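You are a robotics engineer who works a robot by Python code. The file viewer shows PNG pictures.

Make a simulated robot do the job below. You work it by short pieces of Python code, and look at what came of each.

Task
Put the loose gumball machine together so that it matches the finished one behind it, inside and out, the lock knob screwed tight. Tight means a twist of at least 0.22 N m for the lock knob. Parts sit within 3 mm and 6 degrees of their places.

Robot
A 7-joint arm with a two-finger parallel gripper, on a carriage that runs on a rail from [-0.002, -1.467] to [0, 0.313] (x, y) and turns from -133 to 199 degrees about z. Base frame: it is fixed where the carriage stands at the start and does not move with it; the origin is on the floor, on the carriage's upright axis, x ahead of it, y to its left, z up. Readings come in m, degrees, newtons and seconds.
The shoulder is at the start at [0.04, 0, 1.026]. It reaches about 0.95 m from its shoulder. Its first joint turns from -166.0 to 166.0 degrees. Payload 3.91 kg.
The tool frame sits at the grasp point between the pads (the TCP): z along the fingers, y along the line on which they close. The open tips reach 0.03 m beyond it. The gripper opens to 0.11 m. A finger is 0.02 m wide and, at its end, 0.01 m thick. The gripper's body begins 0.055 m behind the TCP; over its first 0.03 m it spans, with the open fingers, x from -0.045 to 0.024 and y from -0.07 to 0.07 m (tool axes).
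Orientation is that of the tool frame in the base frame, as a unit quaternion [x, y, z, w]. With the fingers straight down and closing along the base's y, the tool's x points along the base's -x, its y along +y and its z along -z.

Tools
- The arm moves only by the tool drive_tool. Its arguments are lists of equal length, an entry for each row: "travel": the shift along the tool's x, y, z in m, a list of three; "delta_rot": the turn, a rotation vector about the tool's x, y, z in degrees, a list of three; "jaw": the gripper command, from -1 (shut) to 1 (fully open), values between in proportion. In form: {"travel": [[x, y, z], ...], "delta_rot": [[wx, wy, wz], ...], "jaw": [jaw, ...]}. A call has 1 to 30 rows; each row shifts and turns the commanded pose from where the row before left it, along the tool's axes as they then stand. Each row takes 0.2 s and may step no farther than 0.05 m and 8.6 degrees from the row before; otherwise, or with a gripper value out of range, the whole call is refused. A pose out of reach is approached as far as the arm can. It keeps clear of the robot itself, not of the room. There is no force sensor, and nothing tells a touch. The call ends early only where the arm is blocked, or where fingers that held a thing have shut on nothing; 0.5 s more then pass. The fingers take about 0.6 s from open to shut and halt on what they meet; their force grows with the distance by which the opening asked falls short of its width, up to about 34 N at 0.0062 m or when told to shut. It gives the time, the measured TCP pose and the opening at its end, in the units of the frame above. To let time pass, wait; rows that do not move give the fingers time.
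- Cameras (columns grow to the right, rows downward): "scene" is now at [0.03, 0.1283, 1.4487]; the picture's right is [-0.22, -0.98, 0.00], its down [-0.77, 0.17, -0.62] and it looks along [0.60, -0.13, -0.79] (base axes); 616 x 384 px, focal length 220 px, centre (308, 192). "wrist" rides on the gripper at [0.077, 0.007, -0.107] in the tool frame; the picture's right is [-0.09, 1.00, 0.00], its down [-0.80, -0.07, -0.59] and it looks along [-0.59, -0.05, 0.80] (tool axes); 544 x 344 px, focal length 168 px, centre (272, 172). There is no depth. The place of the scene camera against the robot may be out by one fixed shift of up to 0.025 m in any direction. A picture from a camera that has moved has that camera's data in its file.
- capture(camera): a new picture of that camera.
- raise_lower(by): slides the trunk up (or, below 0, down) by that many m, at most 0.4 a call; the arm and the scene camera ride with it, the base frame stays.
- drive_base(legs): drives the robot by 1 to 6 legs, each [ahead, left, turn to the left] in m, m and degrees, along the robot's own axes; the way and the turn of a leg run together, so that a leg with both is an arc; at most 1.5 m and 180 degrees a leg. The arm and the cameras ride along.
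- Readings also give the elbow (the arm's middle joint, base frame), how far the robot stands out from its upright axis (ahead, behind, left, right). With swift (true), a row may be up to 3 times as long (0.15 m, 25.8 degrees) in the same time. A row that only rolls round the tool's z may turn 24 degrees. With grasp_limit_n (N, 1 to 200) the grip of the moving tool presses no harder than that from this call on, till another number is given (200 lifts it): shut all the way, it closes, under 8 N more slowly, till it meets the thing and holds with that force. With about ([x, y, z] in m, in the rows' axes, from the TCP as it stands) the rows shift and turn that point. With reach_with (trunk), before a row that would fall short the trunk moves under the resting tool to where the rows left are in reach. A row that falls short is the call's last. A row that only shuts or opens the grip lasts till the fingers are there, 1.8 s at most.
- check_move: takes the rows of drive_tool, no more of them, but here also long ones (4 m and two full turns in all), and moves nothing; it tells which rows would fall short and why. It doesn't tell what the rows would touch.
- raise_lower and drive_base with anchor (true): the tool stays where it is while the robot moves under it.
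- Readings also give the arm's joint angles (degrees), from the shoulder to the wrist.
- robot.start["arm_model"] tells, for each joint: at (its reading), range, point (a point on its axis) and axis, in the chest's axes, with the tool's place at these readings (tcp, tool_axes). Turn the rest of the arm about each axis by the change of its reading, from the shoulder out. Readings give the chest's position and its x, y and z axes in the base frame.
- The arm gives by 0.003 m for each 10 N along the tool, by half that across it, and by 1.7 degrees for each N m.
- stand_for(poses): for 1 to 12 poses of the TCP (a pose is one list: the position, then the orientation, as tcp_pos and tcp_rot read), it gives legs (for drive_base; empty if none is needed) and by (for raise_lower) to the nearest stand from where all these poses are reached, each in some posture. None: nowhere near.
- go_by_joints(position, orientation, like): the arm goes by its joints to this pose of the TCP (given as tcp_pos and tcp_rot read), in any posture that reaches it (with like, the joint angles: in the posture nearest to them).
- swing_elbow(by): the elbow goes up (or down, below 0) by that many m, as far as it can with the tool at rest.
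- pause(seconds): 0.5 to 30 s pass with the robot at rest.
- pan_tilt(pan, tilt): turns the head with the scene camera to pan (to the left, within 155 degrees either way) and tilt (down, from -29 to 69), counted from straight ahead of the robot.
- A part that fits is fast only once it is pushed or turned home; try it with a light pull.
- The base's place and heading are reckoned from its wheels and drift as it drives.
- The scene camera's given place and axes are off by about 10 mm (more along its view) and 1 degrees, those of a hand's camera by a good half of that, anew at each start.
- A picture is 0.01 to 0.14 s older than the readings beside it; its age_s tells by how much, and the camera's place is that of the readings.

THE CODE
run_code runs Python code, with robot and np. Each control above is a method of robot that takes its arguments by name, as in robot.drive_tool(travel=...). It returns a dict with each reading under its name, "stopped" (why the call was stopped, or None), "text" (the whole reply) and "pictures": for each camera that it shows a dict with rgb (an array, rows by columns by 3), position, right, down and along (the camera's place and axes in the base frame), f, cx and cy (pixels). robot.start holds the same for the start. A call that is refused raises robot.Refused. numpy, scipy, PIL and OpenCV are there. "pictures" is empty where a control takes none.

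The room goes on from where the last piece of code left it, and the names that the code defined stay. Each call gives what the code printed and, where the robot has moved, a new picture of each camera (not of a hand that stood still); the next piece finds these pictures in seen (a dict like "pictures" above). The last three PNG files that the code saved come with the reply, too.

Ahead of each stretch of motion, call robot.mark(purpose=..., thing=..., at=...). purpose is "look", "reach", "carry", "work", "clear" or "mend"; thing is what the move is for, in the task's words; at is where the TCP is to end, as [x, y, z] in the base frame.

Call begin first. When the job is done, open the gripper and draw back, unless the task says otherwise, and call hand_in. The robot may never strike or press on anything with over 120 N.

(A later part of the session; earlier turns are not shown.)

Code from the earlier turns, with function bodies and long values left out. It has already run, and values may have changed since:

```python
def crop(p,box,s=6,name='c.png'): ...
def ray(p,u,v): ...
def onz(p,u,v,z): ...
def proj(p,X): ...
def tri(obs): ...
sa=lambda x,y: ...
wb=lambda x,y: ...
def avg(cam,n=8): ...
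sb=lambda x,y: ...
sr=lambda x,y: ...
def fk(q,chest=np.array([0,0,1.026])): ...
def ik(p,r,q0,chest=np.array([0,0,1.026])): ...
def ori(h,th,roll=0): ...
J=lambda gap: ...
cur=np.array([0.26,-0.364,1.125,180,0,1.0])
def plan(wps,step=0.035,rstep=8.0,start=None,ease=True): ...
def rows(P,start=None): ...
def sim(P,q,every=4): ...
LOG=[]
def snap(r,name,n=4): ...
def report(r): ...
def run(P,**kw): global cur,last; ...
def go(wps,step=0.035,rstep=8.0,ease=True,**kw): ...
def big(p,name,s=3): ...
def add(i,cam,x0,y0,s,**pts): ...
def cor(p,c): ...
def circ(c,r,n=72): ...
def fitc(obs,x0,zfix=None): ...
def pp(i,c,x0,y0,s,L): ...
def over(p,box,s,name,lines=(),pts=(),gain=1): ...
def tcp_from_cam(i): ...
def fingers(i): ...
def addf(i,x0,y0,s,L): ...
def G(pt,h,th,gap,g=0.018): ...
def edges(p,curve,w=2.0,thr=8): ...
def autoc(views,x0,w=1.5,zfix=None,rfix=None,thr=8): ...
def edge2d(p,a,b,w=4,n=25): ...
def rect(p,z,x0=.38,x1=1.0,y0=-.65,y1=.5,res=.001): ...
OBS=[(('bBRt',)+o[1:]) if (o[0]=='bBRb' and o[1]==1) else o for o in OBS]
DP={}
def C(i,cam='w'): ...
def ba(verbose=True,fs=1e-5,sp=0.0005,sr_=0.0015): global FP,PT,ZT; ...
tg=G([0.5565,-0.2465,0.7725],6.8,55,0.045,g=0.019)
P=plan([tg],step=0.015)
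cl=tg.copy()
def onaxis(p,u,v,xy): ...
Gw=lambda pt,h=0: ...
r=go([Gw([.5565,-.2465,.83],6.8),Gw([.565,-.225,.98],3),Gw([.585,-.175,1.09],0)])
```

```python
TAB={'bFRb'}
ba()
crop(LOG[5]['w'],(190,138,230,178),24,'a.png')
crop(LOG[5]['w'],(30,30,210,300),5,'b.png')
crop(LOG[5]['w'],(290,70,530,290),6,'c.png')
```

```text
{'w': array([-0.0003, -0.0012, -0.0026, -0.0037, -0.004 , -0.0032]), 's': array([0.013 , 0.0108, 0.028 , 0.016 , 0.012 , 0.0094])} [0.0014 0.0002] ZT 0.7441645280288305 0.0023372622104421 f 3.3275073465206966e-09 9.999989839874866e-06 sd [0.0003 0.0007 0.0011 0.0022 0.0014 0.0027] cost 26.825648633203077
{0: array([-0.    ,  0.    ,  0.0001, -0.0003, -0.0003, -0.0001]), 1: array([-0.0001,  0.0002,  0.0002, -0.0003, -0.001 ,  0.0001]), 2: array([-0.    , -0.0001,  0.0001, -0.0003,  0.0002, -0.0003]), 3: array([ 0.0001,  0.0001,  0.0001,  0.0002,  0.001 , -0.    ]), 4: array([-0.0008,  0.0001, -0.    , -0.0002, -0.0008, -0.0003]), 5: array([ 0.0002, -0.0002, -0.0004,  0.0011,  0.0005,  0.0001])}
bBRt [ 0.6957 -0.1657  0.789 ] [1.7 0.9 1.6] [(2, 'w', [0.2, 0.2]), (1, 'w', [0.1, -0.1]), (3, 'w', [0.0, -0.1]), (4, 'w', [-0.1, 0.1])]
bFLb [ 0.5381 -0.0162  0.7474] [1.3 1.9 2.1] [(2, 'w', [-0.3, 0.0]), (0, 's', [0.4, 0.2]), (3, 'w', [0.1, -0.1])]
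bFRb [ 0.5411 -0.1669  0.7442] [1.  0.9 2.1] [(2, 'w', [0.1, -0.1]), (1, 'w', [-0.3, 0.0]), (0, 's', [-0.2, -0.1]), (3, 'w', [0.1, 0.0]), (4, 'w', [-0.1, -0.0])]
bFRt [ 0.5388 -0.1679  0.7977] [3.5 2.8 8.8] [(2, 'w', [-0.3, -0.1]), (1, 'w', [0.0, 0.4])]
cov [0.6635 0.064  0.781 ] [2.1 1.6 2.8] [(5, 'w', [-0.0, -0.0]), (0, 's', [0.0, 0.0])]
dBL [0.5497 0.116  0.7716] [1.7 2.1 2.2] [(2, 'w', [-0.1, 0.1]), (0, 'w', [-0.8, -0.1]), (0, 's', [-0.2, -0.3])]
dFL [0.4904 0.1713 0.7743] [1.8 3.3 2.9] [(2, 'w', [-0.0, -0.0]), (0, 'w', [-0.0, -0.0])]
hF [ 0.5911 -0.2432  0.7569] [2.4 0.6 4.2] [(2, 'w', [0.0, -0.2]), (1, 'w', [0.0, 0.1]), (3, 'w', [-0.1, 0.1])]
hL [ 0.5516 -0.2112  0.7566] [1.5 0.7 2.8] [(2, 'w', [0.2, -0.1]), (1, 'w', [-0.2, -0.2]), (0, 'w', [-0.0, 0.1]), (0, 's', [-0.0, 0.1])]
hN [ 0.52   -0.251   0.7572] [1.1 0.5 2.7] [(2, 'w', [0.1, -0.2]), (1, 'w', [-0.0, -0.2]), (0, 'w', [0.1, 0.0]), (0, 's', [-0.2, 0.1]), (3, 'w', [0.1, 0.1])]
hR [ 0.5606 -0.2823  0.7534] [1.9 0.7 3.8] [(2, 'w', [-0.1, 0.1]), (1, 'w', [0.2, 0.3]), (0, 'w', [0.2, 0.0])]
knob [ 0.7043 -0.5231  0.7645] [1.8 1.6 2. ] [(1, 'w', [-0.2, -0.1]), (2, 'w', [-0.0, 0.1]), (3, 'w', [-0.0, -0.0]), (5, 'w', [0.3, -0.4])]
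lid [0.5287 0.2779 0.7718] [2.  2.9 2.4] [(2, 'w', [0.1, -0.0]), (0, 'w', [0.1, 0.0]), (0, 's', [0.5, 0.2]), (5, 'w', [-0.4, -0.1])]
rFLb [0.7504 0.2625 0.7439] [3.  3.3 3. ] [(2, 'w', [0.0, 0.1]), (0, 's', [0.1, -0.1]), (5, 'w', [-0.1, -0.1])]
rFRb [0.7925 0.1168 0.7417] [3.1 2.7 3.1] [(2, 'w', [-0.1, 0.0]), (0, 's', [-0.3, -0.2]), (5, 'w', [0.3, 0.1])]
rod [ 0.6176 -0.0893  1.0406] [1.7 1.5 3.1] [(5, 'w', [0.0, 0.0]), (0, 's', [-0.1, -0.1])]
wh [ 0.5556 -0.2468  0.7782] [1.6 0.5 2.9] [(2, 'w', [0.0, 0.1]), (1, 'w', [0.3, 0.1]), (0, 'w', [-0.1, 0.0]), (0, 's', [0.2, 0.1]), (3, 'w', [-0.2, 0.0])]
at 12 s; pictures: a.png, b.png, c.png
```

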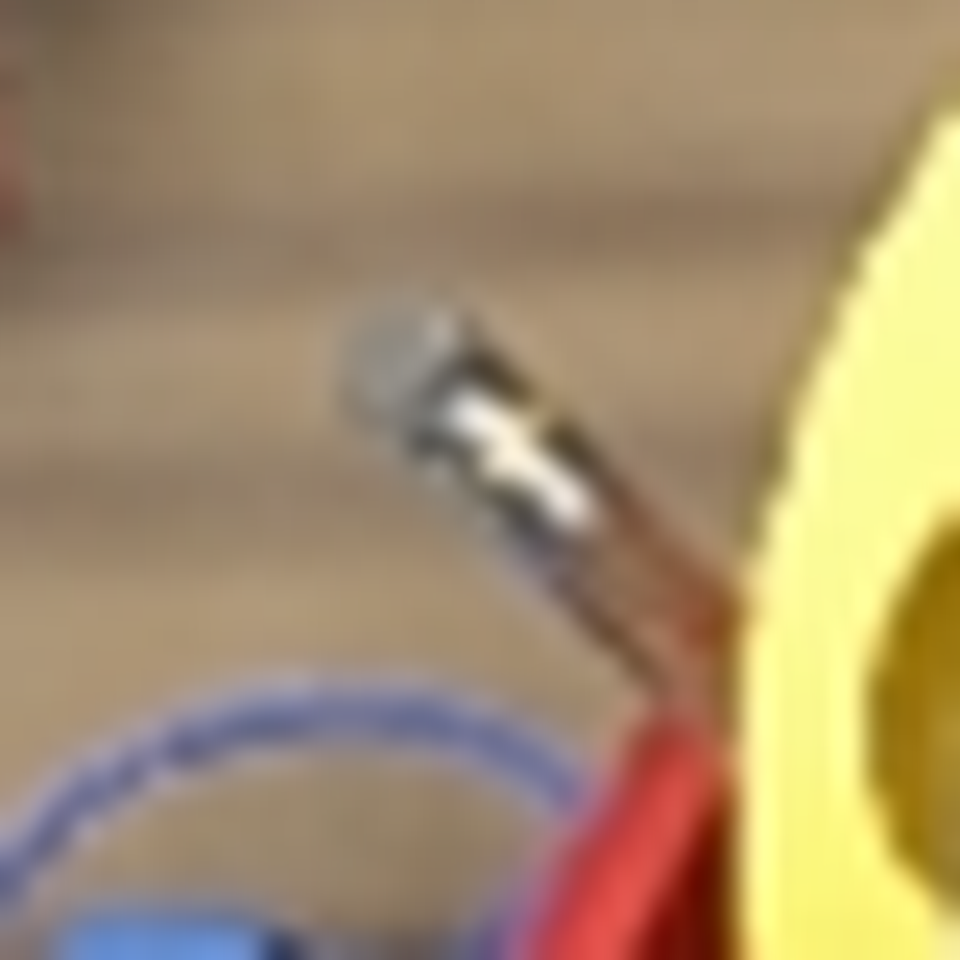

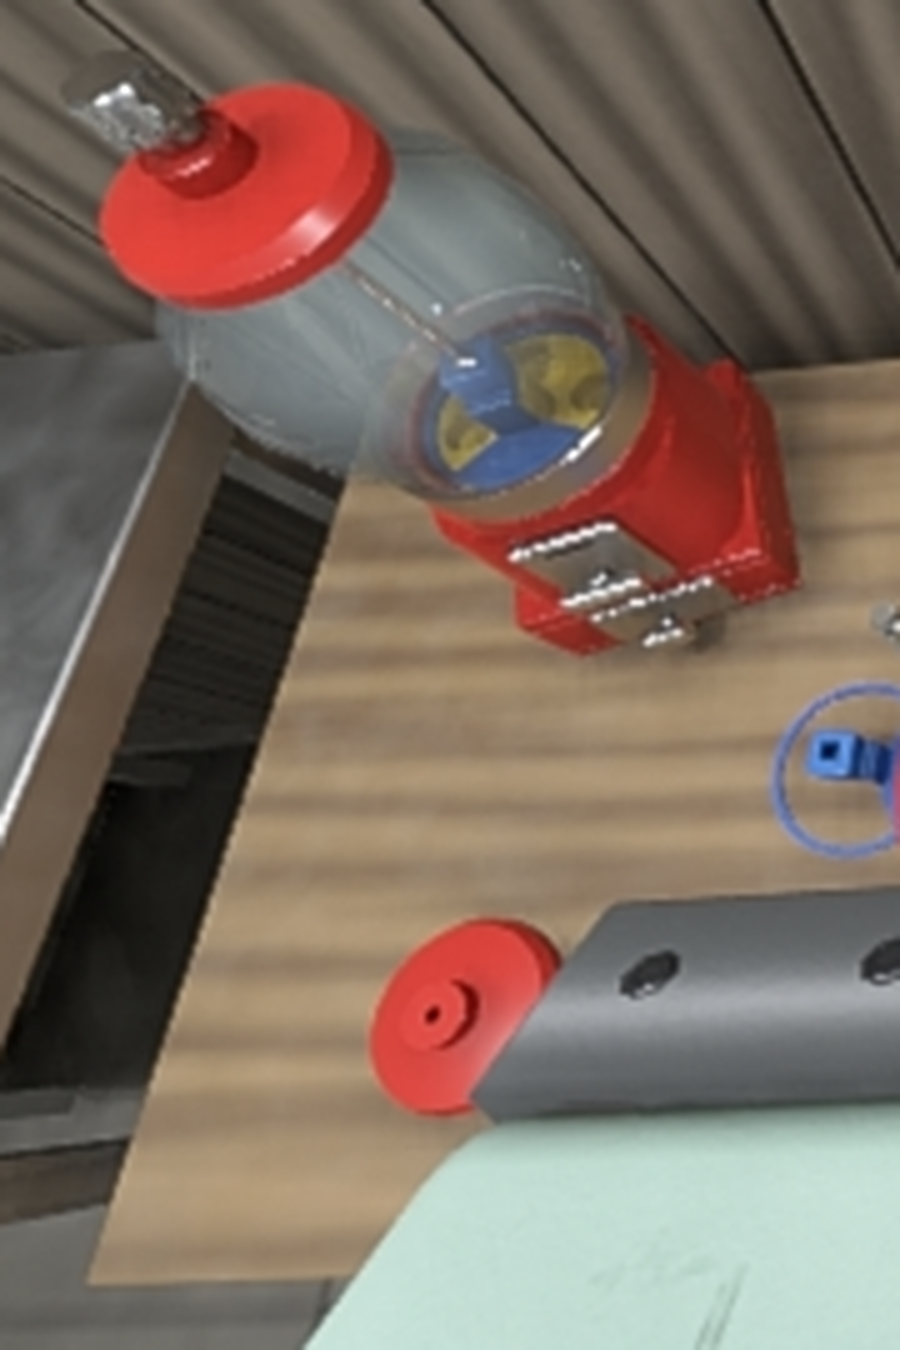

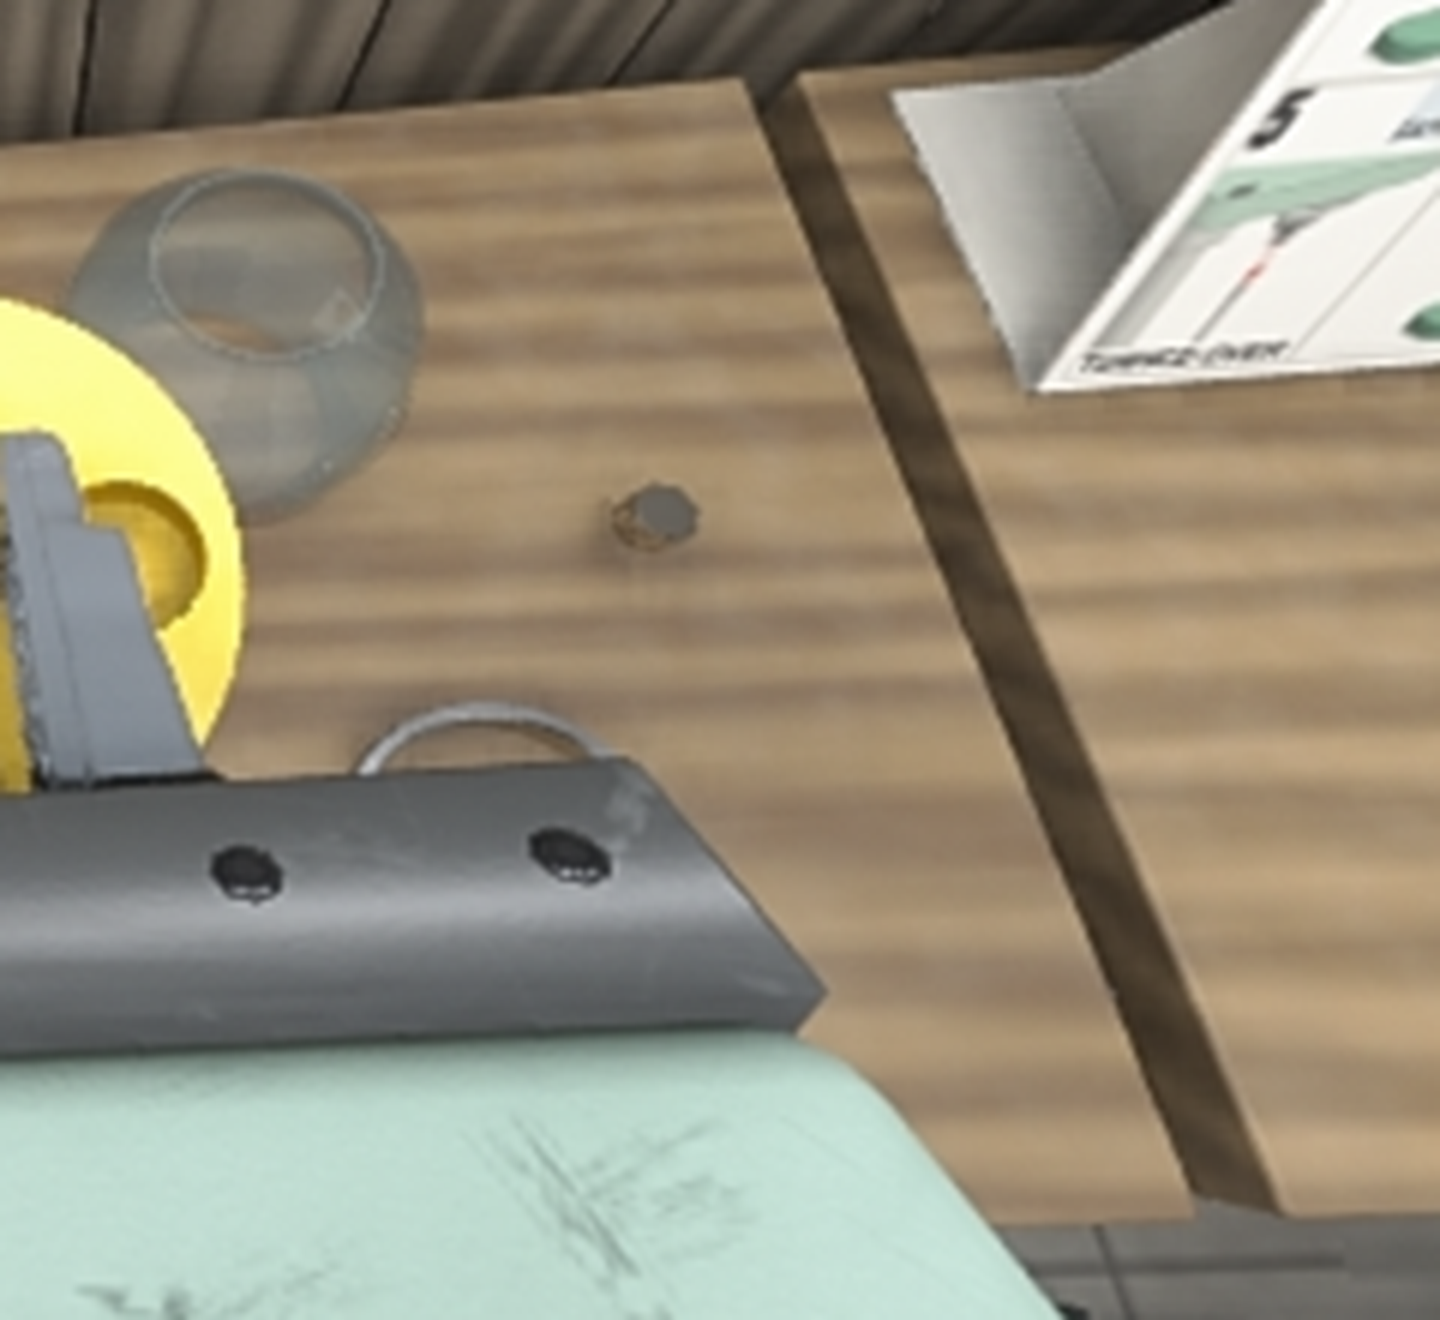

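```python
OBS=[o for o in OBS if not(o[1]==5 and o[0] in('rod','knob','lid'))]
add(5,'w',190,138,24,rod=(400,360))
add(5,'w',290,70,6,tBR=(742,77),tFR=(1198,1218),card1=(890,92),card2=(1035,394),knob=(666,513))
add(5,'w',30,30,5,tFL=(88,1285),lid=(432,1013))
add(2,'w',0,0,3,tBR=(1248,38),card1=(1337,40),card2=(1437,193))
add(0,'s',260,105,9,tBR=(1297,95),card1=(1418,92))
TAB={'tBR','tFR'}
ba()
c1=autoc([1,2,3],[*PT['wh'],.008])
rin=autoc([1,2,3],[.618,-.089,.875,.0575],1.5);rout=autoc([1,2,3],[.618,-.089,.875,.064],1.5)
for i in(4,5):
    p,r_=tcp_from_cam(i);z=c1[2]+p[2]-tcp_from_cam(4)[0][2]
    x=onz(C(i),272.8,156,z);c=autoc([i],[*x,.008],zfix=z);print('hole in tool',r_.inv().apply(c[:3]-p),'world off',c[:3]-p)
    for dz in(.022,.024,.026): autoc([(i,-100,100)],[c[0],c[1],z-dz,.055],zfix=z-dz,w=3)
for z in(.85,.853,.856): autoc([(2,10,120)],[.618,-.089,z,.056],w=2,zfix=z,thr=4)
```

```text
{'w': array([-0.0004, -0.0011, -0.0026, -0.0032, -0.0037, -0.0019]), 's': array([0.0106, 0.0068, 0.028 , 0.0117, 0.0141, 0.0125])} [0.0014 0.0002] ZT 0.7420431966605826 0.0026443132248458547 f -8.244716616638913e-09 9.999990579227474e-06 sd [0.0003 0.0007 0.0011 0.0021 0.0015 0.0027] cost 31.730908047184677
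{0: array([-0.0001,  0.0001, -0.    , -0.0003, -0.0005,  0.    ]), 1: array([-0.0001,  0.0002,  0.0001, -0.0002, -0.001 ,  0.0001]), 2: array([-0.    , -0.0003,  0.0003, -0.0003, -0.0005, -0.0008]), 3: array([0.0001, 0.    , 0.    , 0.0003, 0.0012, 0.    ]), 4: array([-0.0008,  0.    , -0.    , -0.0001, -0.0008, -0.0003]), 5: array([ 0.0001,  0.0001, -0.0004,  0.0005,  0.0012,  0.0006])}
bBRt [ 0.6963 -0.1658  0.7889] [1.7 0.9 1.6] [(2, 'w', [0.3, 0.2]), (1, 'w', [0.1, -0.1]), (3, 'w', [0.0, -0.1]), (4, 'w', [-0.1, 0.1])]
bFLb [ 0.5387 -0.0157  0.747 ] [1.3 2.  2.1] [(2, 'w', [-0.4, 0.0]), (0, 's', [0.4, 0.2]), (3, 'w', [0.1, -0.1])]
bFRb [ 0.5415 -0.1666  0.7436] [1.  0.9 2.1] [(2, 'w', [0.1, -0.1]), (1, 'w', [-0.3, 0.0]), (0, 's', [-0.2, -0.1]), (3, 'w', [0.1, 0.1]), (4, 'w', [-0.1, -0.1])]
bFRt [ 0.5392 -0.1677  0.7974] [3.5 2.8 8.8] [(2, 'w', [-0.2, -0.1]), (1, 'w', [0.0, 0.3])]
card1 [ 0.9512 -0.7257  0.7448] [4.9 4.8 3.7] [(5, 'w', [0.0, -0.0]), (2, 'w', [-0.1, -0.1]), (0, 's', [0.1, 0.2])]
card2 [ 0.7557 -0.7237  0.7509] [3.3 4.9 3.7] [(5, 'w', [0.6, 0.1]), (2, 'w', [-0.3, -0.0])]
cov [0.6637 0.0639 0.7808] [2.  1.7 2.8] [(5, 'w', [-0.1, -0.1]), (0, 's', [0.1, 0.1])]
dBL [0.5505 0.1166 0.7714] [1.7 2.  2.2] [(2, 'w', [-0.1, 0.1]), (0, 'w', [-0.7, -0.1]), (0, 's', [-0.2, -0.2])]
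dFL [0.491  0.1718 0.7743] [1.8 3.4 2.9] [(2, 'w', [-0.0, -0.0]), (0, 'w', [-0.0, -0.1])]
hF [ 0.5919 -0.2431  0.7561] [2.5 0.6 4.3] [(2, 'w', [0.1, -0.1]), (1, 'w', [0.0, 0.0]), (3, 'w', [-0.1, 0.1])]
hL [ 0.5523 -0.211   0.7556] [1.4 0.7 2.7] [(2, 'w', [0.2, -0.1]), (1, 'w', [-0.1, -0.2]), (0, 'w', [-0.0, 0.0]), (0, 's', [-0.1, 0.0])]
hN [ 0.5205 -0.2509  0.7563] [1.1 0.5 2.6] [(2, 'w', [0.1, -0.1]), (1, 'w', [-0.1, -0.1]), (0, 'w', [0.1, -0.0]), (0, 's', [-0.2, 0.0]), (3, 'w', [0.1, 0.1])]
hR [ 0.5613 -0.2822  0.7525] [1.9 0.7 3.8] [(2, 'w', [-0.1, 0.1]), (1, 'w', [0.2, 0.2]), (0, 'w', [0.2, 0.0])]
knob [ 0.704  -0.5233  0.7647] [1.9 1.7 2.1] [(1, 'w', [-0.2, -0.1]), (2, 'w', [0.3, 0.1]), (3, 'w', [0.0, -0.0]), (5, 'w', [-0.2, -0.7])]
lid [0.5307 0.2804 0.771 ] [2.  2.5 2.2] [(2, 'w', [0.1, -0.4]), (0, 'w', [0.3, 0.1]), (0, 's', [0.1, 0.4]), (5, 'w', [-0.0, 0.2])]
rFLb [0.7505 0.2618 0.7445] [2.7 2.9 2.6] [(2, 'w', [0.1, 0.1]), (0, 's', [0.1, -0.1]), (5, 'w', [-0.3, -0.1])]
rFRb [0.7922 0.116  0.7426] [2.7 2.2 2.6] [(2, 'w', [-0.0, 0.1]), (0, 's', [-0.2, -0.3]), (5, 'w', [0.2, 0.1])]
rod [ 0.6178 -0.0891  1.0409] [1.4 1.1 2.4] [(0, 's', [-0.1, -0.1]), (5, 'w', [0.0, 0.0])]
tBR [ 0.9725 -0.6561  0.7418] [4.1 3.5 2.7] [(5, 'w', [0.4, 0.2]), (2, 'w', [-0.2, -0.1]), (0, 's', [-0.1, -0.1])]
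tFR [ 0.3993 -0.6549  0.7423] [1.5 2.  2.5] [(0, 'w', [-0.2, 0.0]), (5, 'w', [-0.1, 0.0])]
wh [ 0.5563 -0.2467  0.7771] [1.5 0.5 2.8] [(2, 'w', [0.1, 0.1]), (1, 'w', [0.3, 0.1]), (0, 'w', [-0.1, -0.0]), (0, 's', [0.1, 0.0]), (3, 'w', [-0.2, -0.0])]
circle [ 0.5555 -0.2468  0.7783  0.0081] n 270 med mm 0.22
circle [ 0.6185 -0.0888  0.8751  0.0576] n 150 med mm 0.22
circle [ 0.6209 -0.0867  0.8726  0.0645] n 155 med mm 0.27
circle [ 0.5561 -0.2469  0.7783  0.0084] n 90 med mm 0.07
hole in tool [ 0.0057 -0.0007  0.0157] world off [ 0.0159  0.0027 -0.0044]
circle [ 0.5562 -0.2469  0.7563  0.0538] n 67 med mm 0.1
circle [ 0.5569 -0.2467  0.7543  0.0545] n 67 med mm 0.11
circle [ 0.5577 -0.2466  0.7523  0.0552] n 67 med mm 0.11
circle [ 0.5832 -0.1748  1.0956  0.0084] n 90 med mm 0.09
hole in tool [0.0056 0.0005 0.0155] world off [ 0.0159 -0.0005 -0.0044]
circle [ 0.5834 -0.1751  1.0736  0.0539] n 67 med mm 0.11
circle [ 0.5841 -0.175   1.0716  0.0546] n 67 med mm 0.11
circle [ 0.5849 -0.1749  1.0696  0.0553] n 67 med mm 0.11
circle [ 0.6094 -0.1057  0.85    0.0734] n 25 med mm 1.76
circle [ 0.619  -0.0886  0.853   0.0583] n 34 med mm 0.21
circle [ 0.6162 -0.0909  0.856   0.0578] n 34 med mm 0.17
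at 12 s; pictures: none, as the robot has not moved
```

```python
AX=np.array([.618,-.089])
W=lambda x,y,z,h=0,th=55,j=-1:np.array([x,y,z,h,th,j],float)
P=plan([W(.597,-.11,1.101),W(.6028,-.089,1.092)],step=0.025)
r=run(P);snap(r,'wheel over rod');print(tcp_from_cam(-1)[0])
e=tcp_from_cam(-1)[0][:2]+[.016,0]-AX;print('off',e)
if np.linalg.norm(e)<0.003:
    r=go([W(cur[0]-e[0]*.7,cur[1]-e[1]*.7,1.083),W(cur[0]-e[0]*.7,cur[1]-e[1]*.7,1.043)],step=0.008);snap(r,'wheel on tip');print(tcp_from_cam(-1)[0])
over(C(-1),(210,105,340,210),9,'a.png',pts=[[.618,-.089,1.041]]);crop(LOG[-1]['s'],(270,50,450,210),6,'b.png')
```

```text
t 13.4 stopped None pos [0.6021, -0.0873, 1.0913] err mm [-0.7  1.7 -0.7] rot err [0.05 0.23 0.15] gap 0.0291 q [-4.6, 8.8, -18.8, 118.6, 96.4, 13.2, 77.6] chest [0.0004, -0.0004, 1.0259]
snap 6 wheel over rod
[ 0.6014 -0.0893  1.0912]
off [-0.0006 -0.0003]
t 15.4 stopped None pos [0.6025, -0.0882, 1.0422] err mm [-0.7  0.6 -0.8] rot err [-0.05  0.23  0.1 ] gap 0.0291 q [-8.1, 14.2, -23.3, 121.8, 122.2, 18.0, 52.6] chest [0.0004, -0.0005, 1.0259]
snap 7 wheel on tip
[ 0.6019 -0.0895  1.0409]
at 15 s; pictures: scene, wrist, a.png, b.png
```

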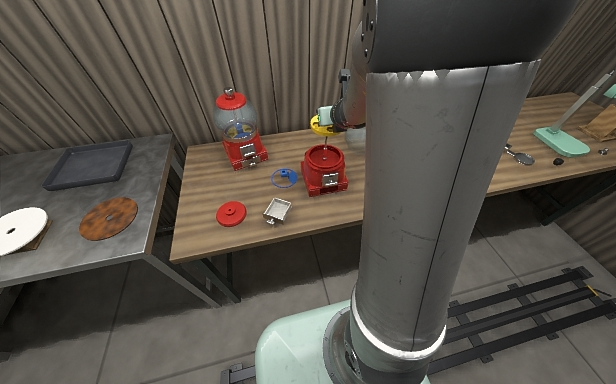

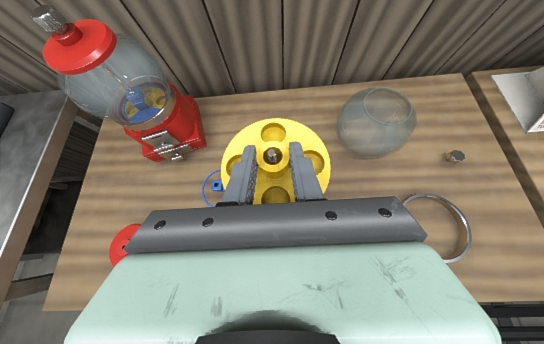

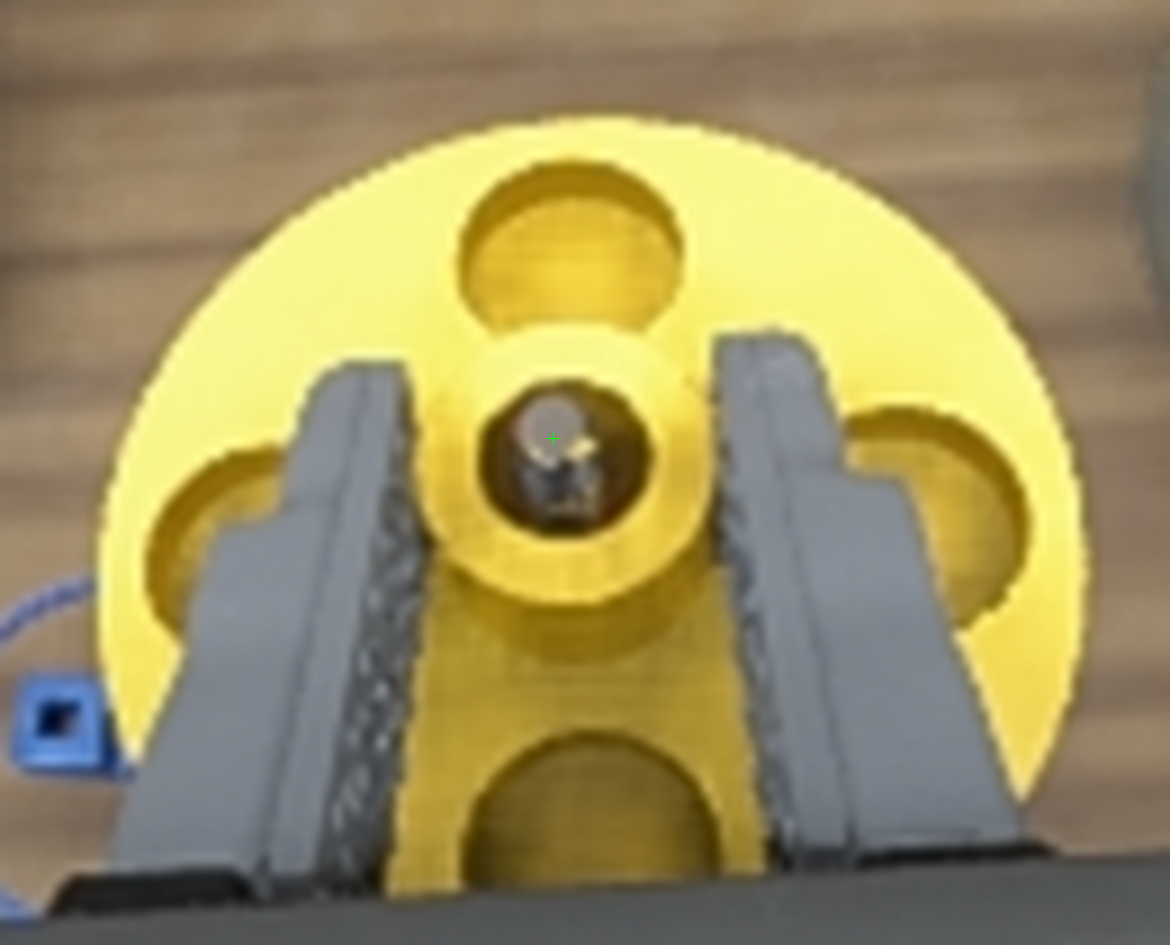

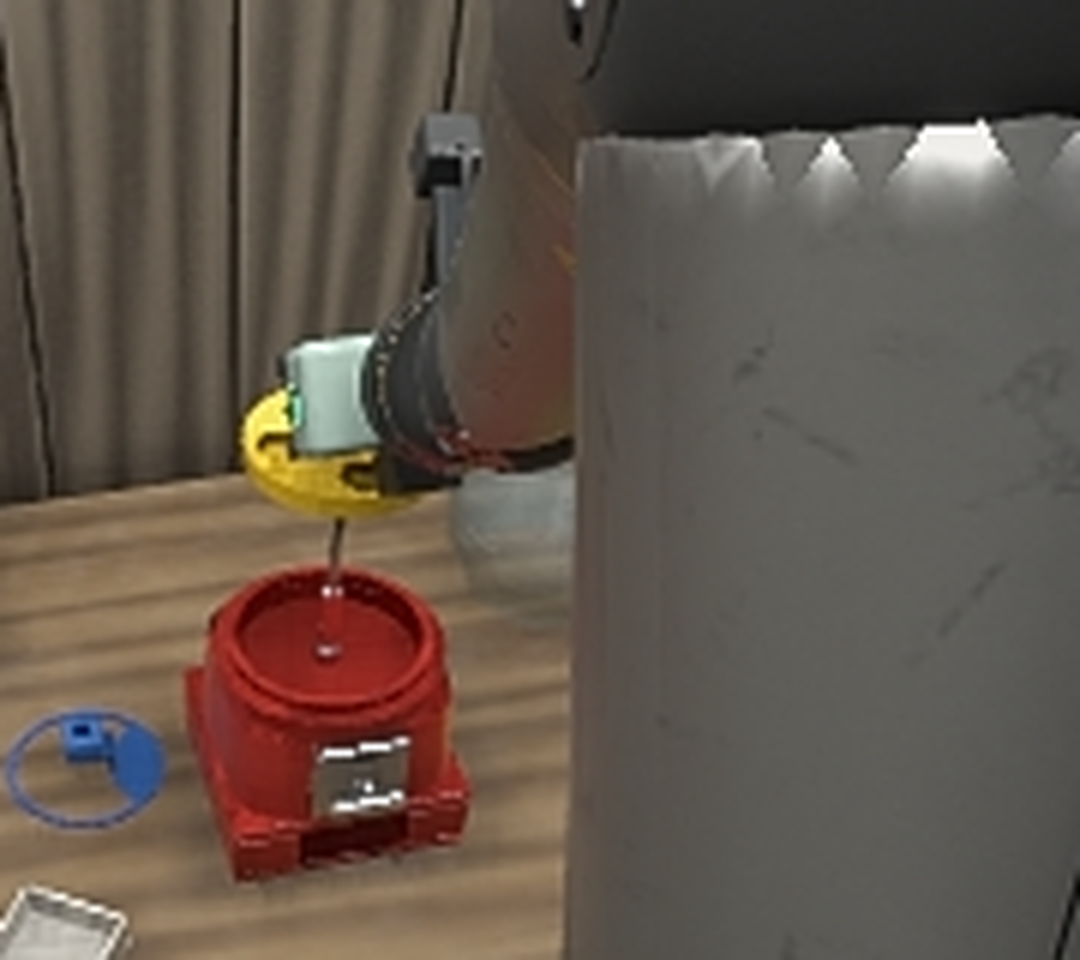

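```python
add(7,'w',210,105,9,rod=(552,428),cov=(57,718))
r=go([W(.6038,-.0882,1.02),W(.6040,-.0882,.958)],step=0.02);snap(r,'wheel above square');print(tcp_from_cam(-1)[0])
over(C(-1),(200,30,350,210),7,'a.png',lines=[[[.618,-.089,1.041],[.618,-.089,tcp_from_cam(-1)[0][2]-.0044]]])
```

```text
t 16.9 stopped None pos [0.6053, -0.0883, 0.9565] err mm [ 1.3 -0.1 -1.5] rot err [-0.15  0.23  0.05] gap 0.0291 q [-12.6, 25.8, -29.2, 125.0, 141.2, 30.5, 36.8] chest [0.0003, -0.0005, 1.0259]
snap 8 wheel above square
[ 0.6038 -0.0893  0.9566]
at 17 s; pictures: scene, wrist, a.png
```

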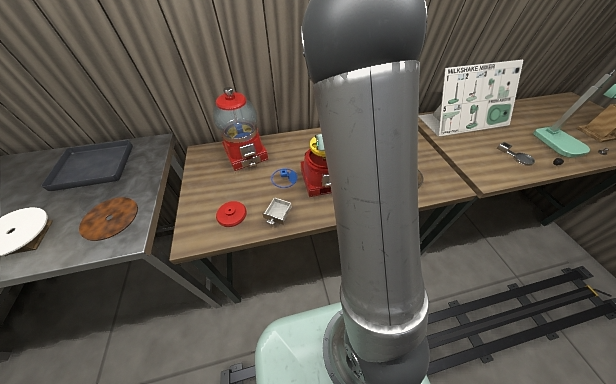

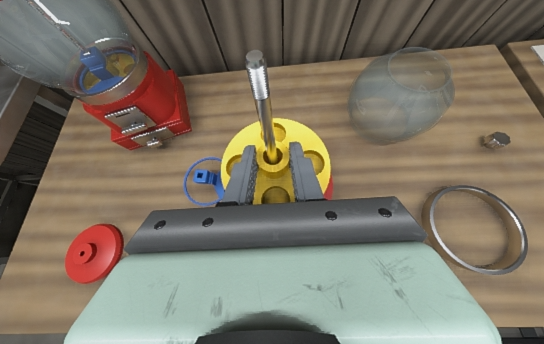

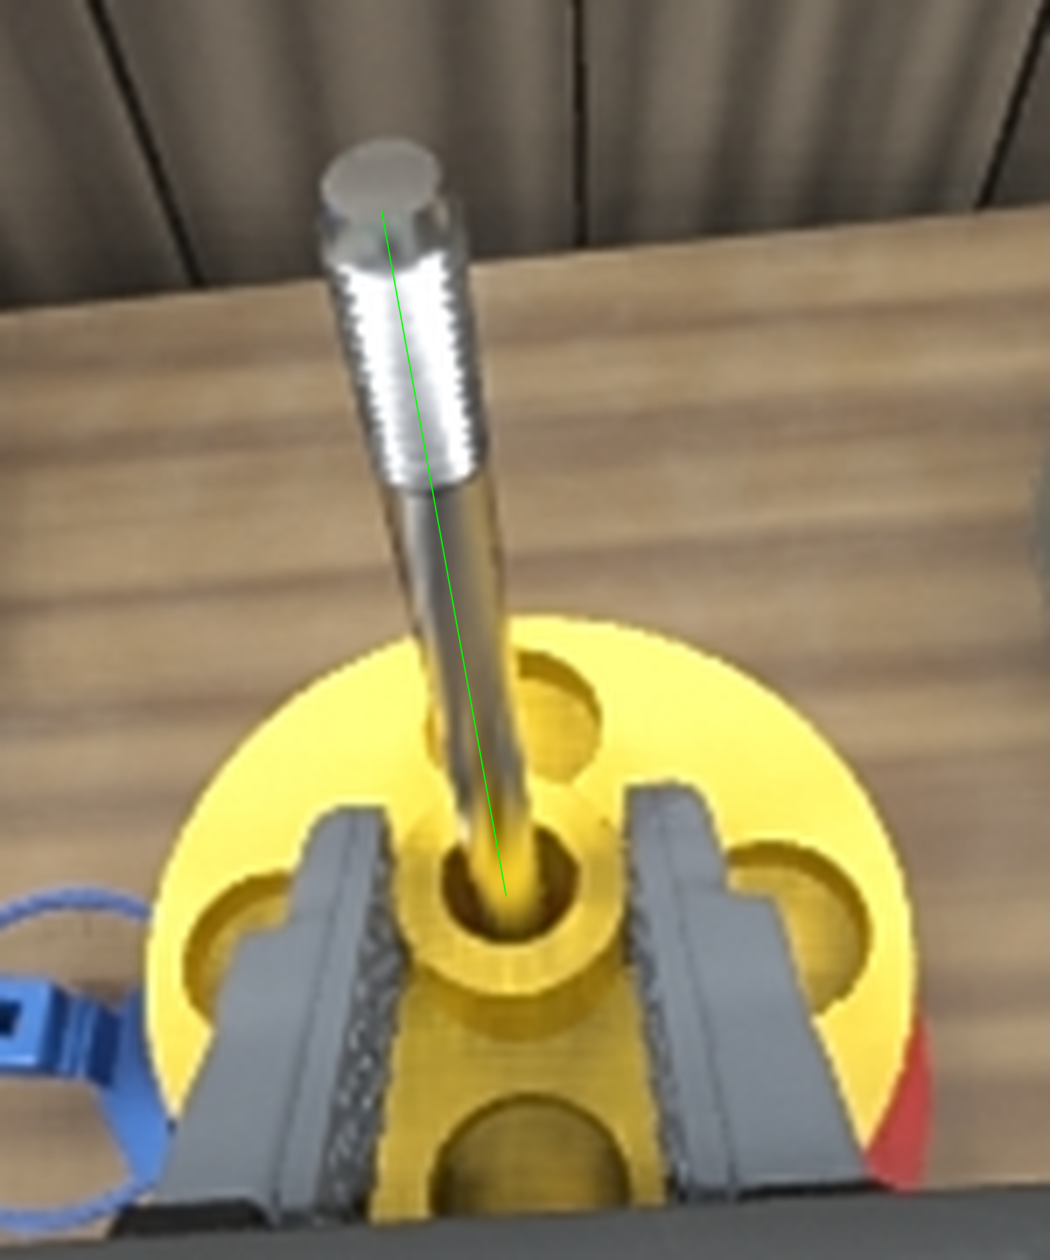

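```python
add(8,'w',200,30,7,rod=(381,179))
ba(False);print(PT['rod'],PT['cov'],DP[8])
AX=PT['rod'][:2].copy()
z=tcp_from_cam(8)[0][2]-.0044;h=onz(C(8),272.8,156,z);e=h[:2]-AX;print('off',e)
r=go([W(cur[0]-e[0],cur[1]-e[1],.952),W(cur[0]-e[0],cur[1]-e[1],.912)],step=0.008);snap(r,'wheel in mouth');print(tcp_from_cam(-1)[0])
over(C(-1),(190,70,360,215),8,'a.png',lines=[circ([*AX,.875],.0575)])
```

```text
{'w': array([-0.0004, -0.001 , -0.0026, -0.0024, -0.0037, -0.0005]), 's': array([0.0104, 0.0058, 0.0255, 0.0109, 0.0138, 0.0137])} [0.0014 0.0002] ZT 0.7412712134031558 0.002607172287268405 f -1.7714889522317667e-08 1.000000675880322e-05 sd [0.0003 0.0007 0.0011 0.0021 0.0014 0.0026] cost 32.86281983467778
[ 0.6182 -0.0892  1.0421] [0.6649 0.0643 0.7807] [-0.      0.0002  0.0001 -0.0001 -0.     -0.    ]
off [ 0.0014 -0.0003]
t 18.6 stopped None pos [0.6018, -0.0876, 0.9103] err mm [-0.8  0.3 -1.7] rot err [0.05 0.08 0.15] gap 0.0291 q [-13.1, 32.8, -29.9, 125.8, 147.1, 37.3, 33.2] chest [0.0004, -0.0005, 1.0259]
snap 9 wheel in mouth
[ 0.6019 -0.088   0.9107]
at 19 s; pictures: scene, wrist, a.png
```

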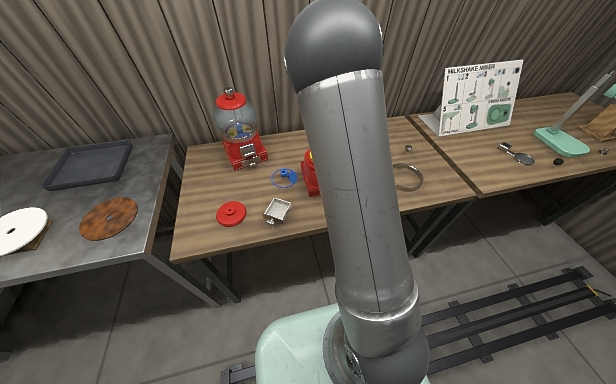

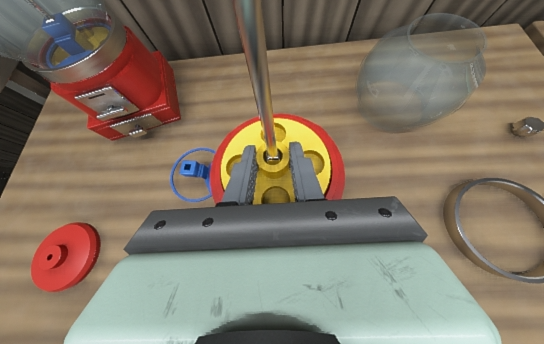

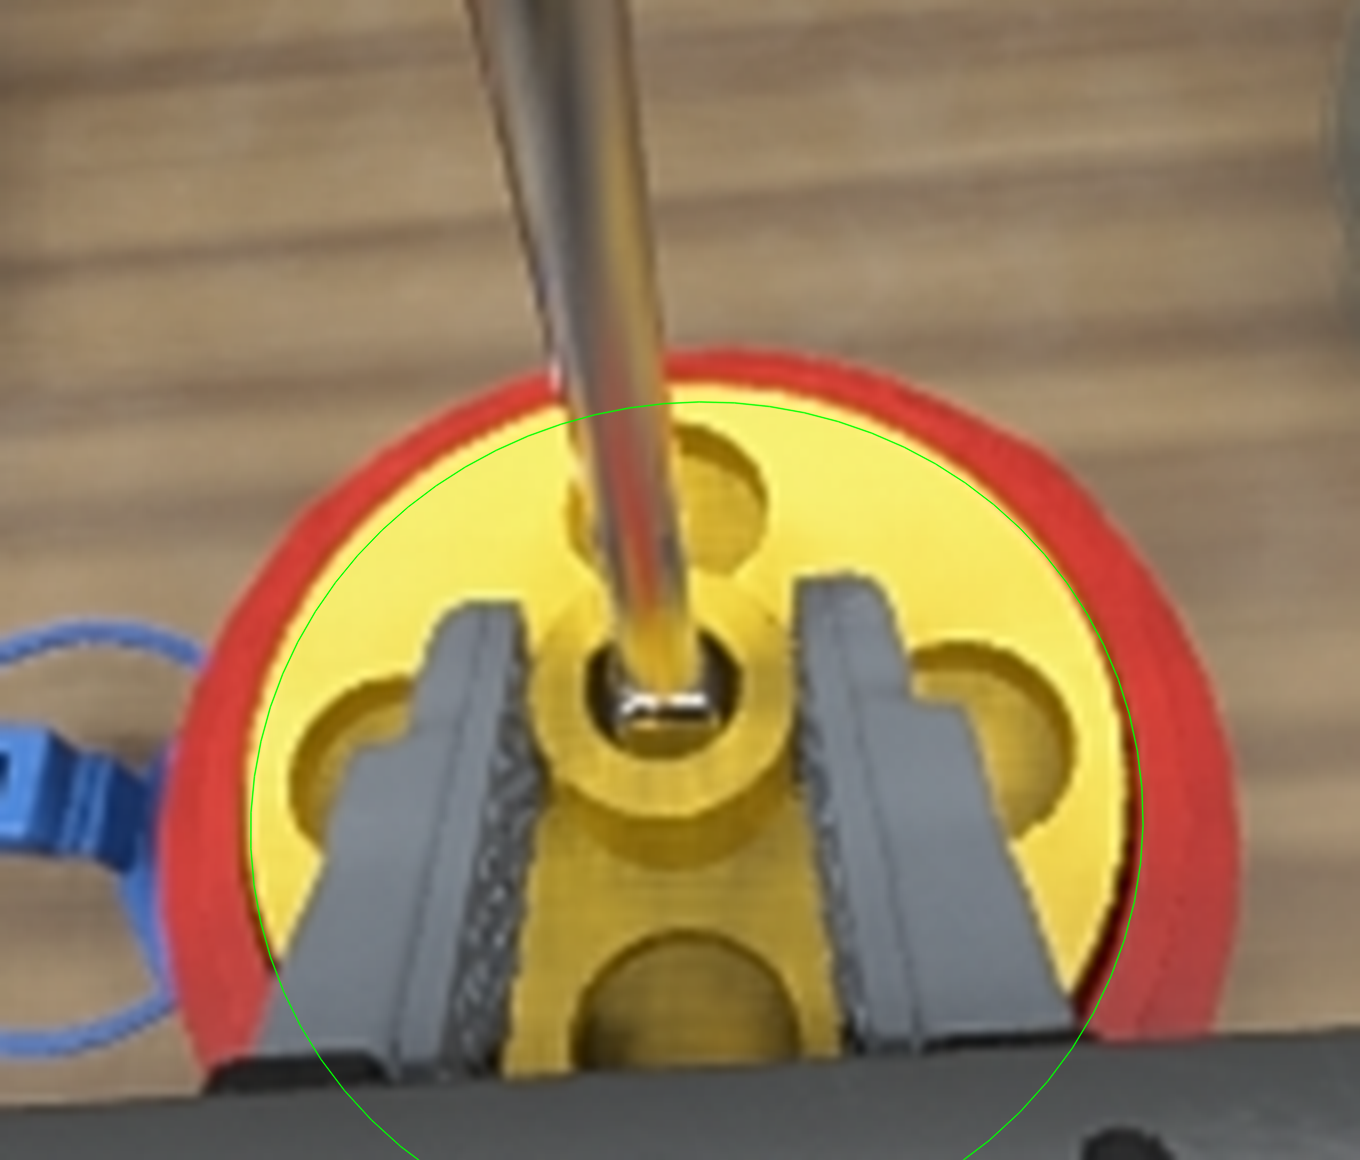

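```python
r=go([W(cur[0],cur[1],.892)],step=0.006);snap(r,'wheel seated');print(tcp_from_cam(-1)[0])
over(C(-1),(190,70,360,215),8,'a.png',lines=[circ([*AX,.875],.0575)])
crop(LOG[-1]['w'],(150,130,230,210),14,'b.png')
crop(LOG[8]['w'],(160,140,240,220),14,'c.png')
```

```text
t 19.8 stopped None pos [0.6014, -0.0874, 0.8958] err mm [-1.2  0.5  3.8] rot err [ 0.15 -0.03  0.21] gap 0.0291 q [-13.0, 35.4, -29.7, 125.8, 148.8, 39.7, 32.3] chest [-0.0001, -0.0004, 1.0261]
snap 10 wheel seated
[ 0.6021 -0.088   0.8957]
at 20 s; pictures: scene, wrist, a.png, b.png, c.png
```

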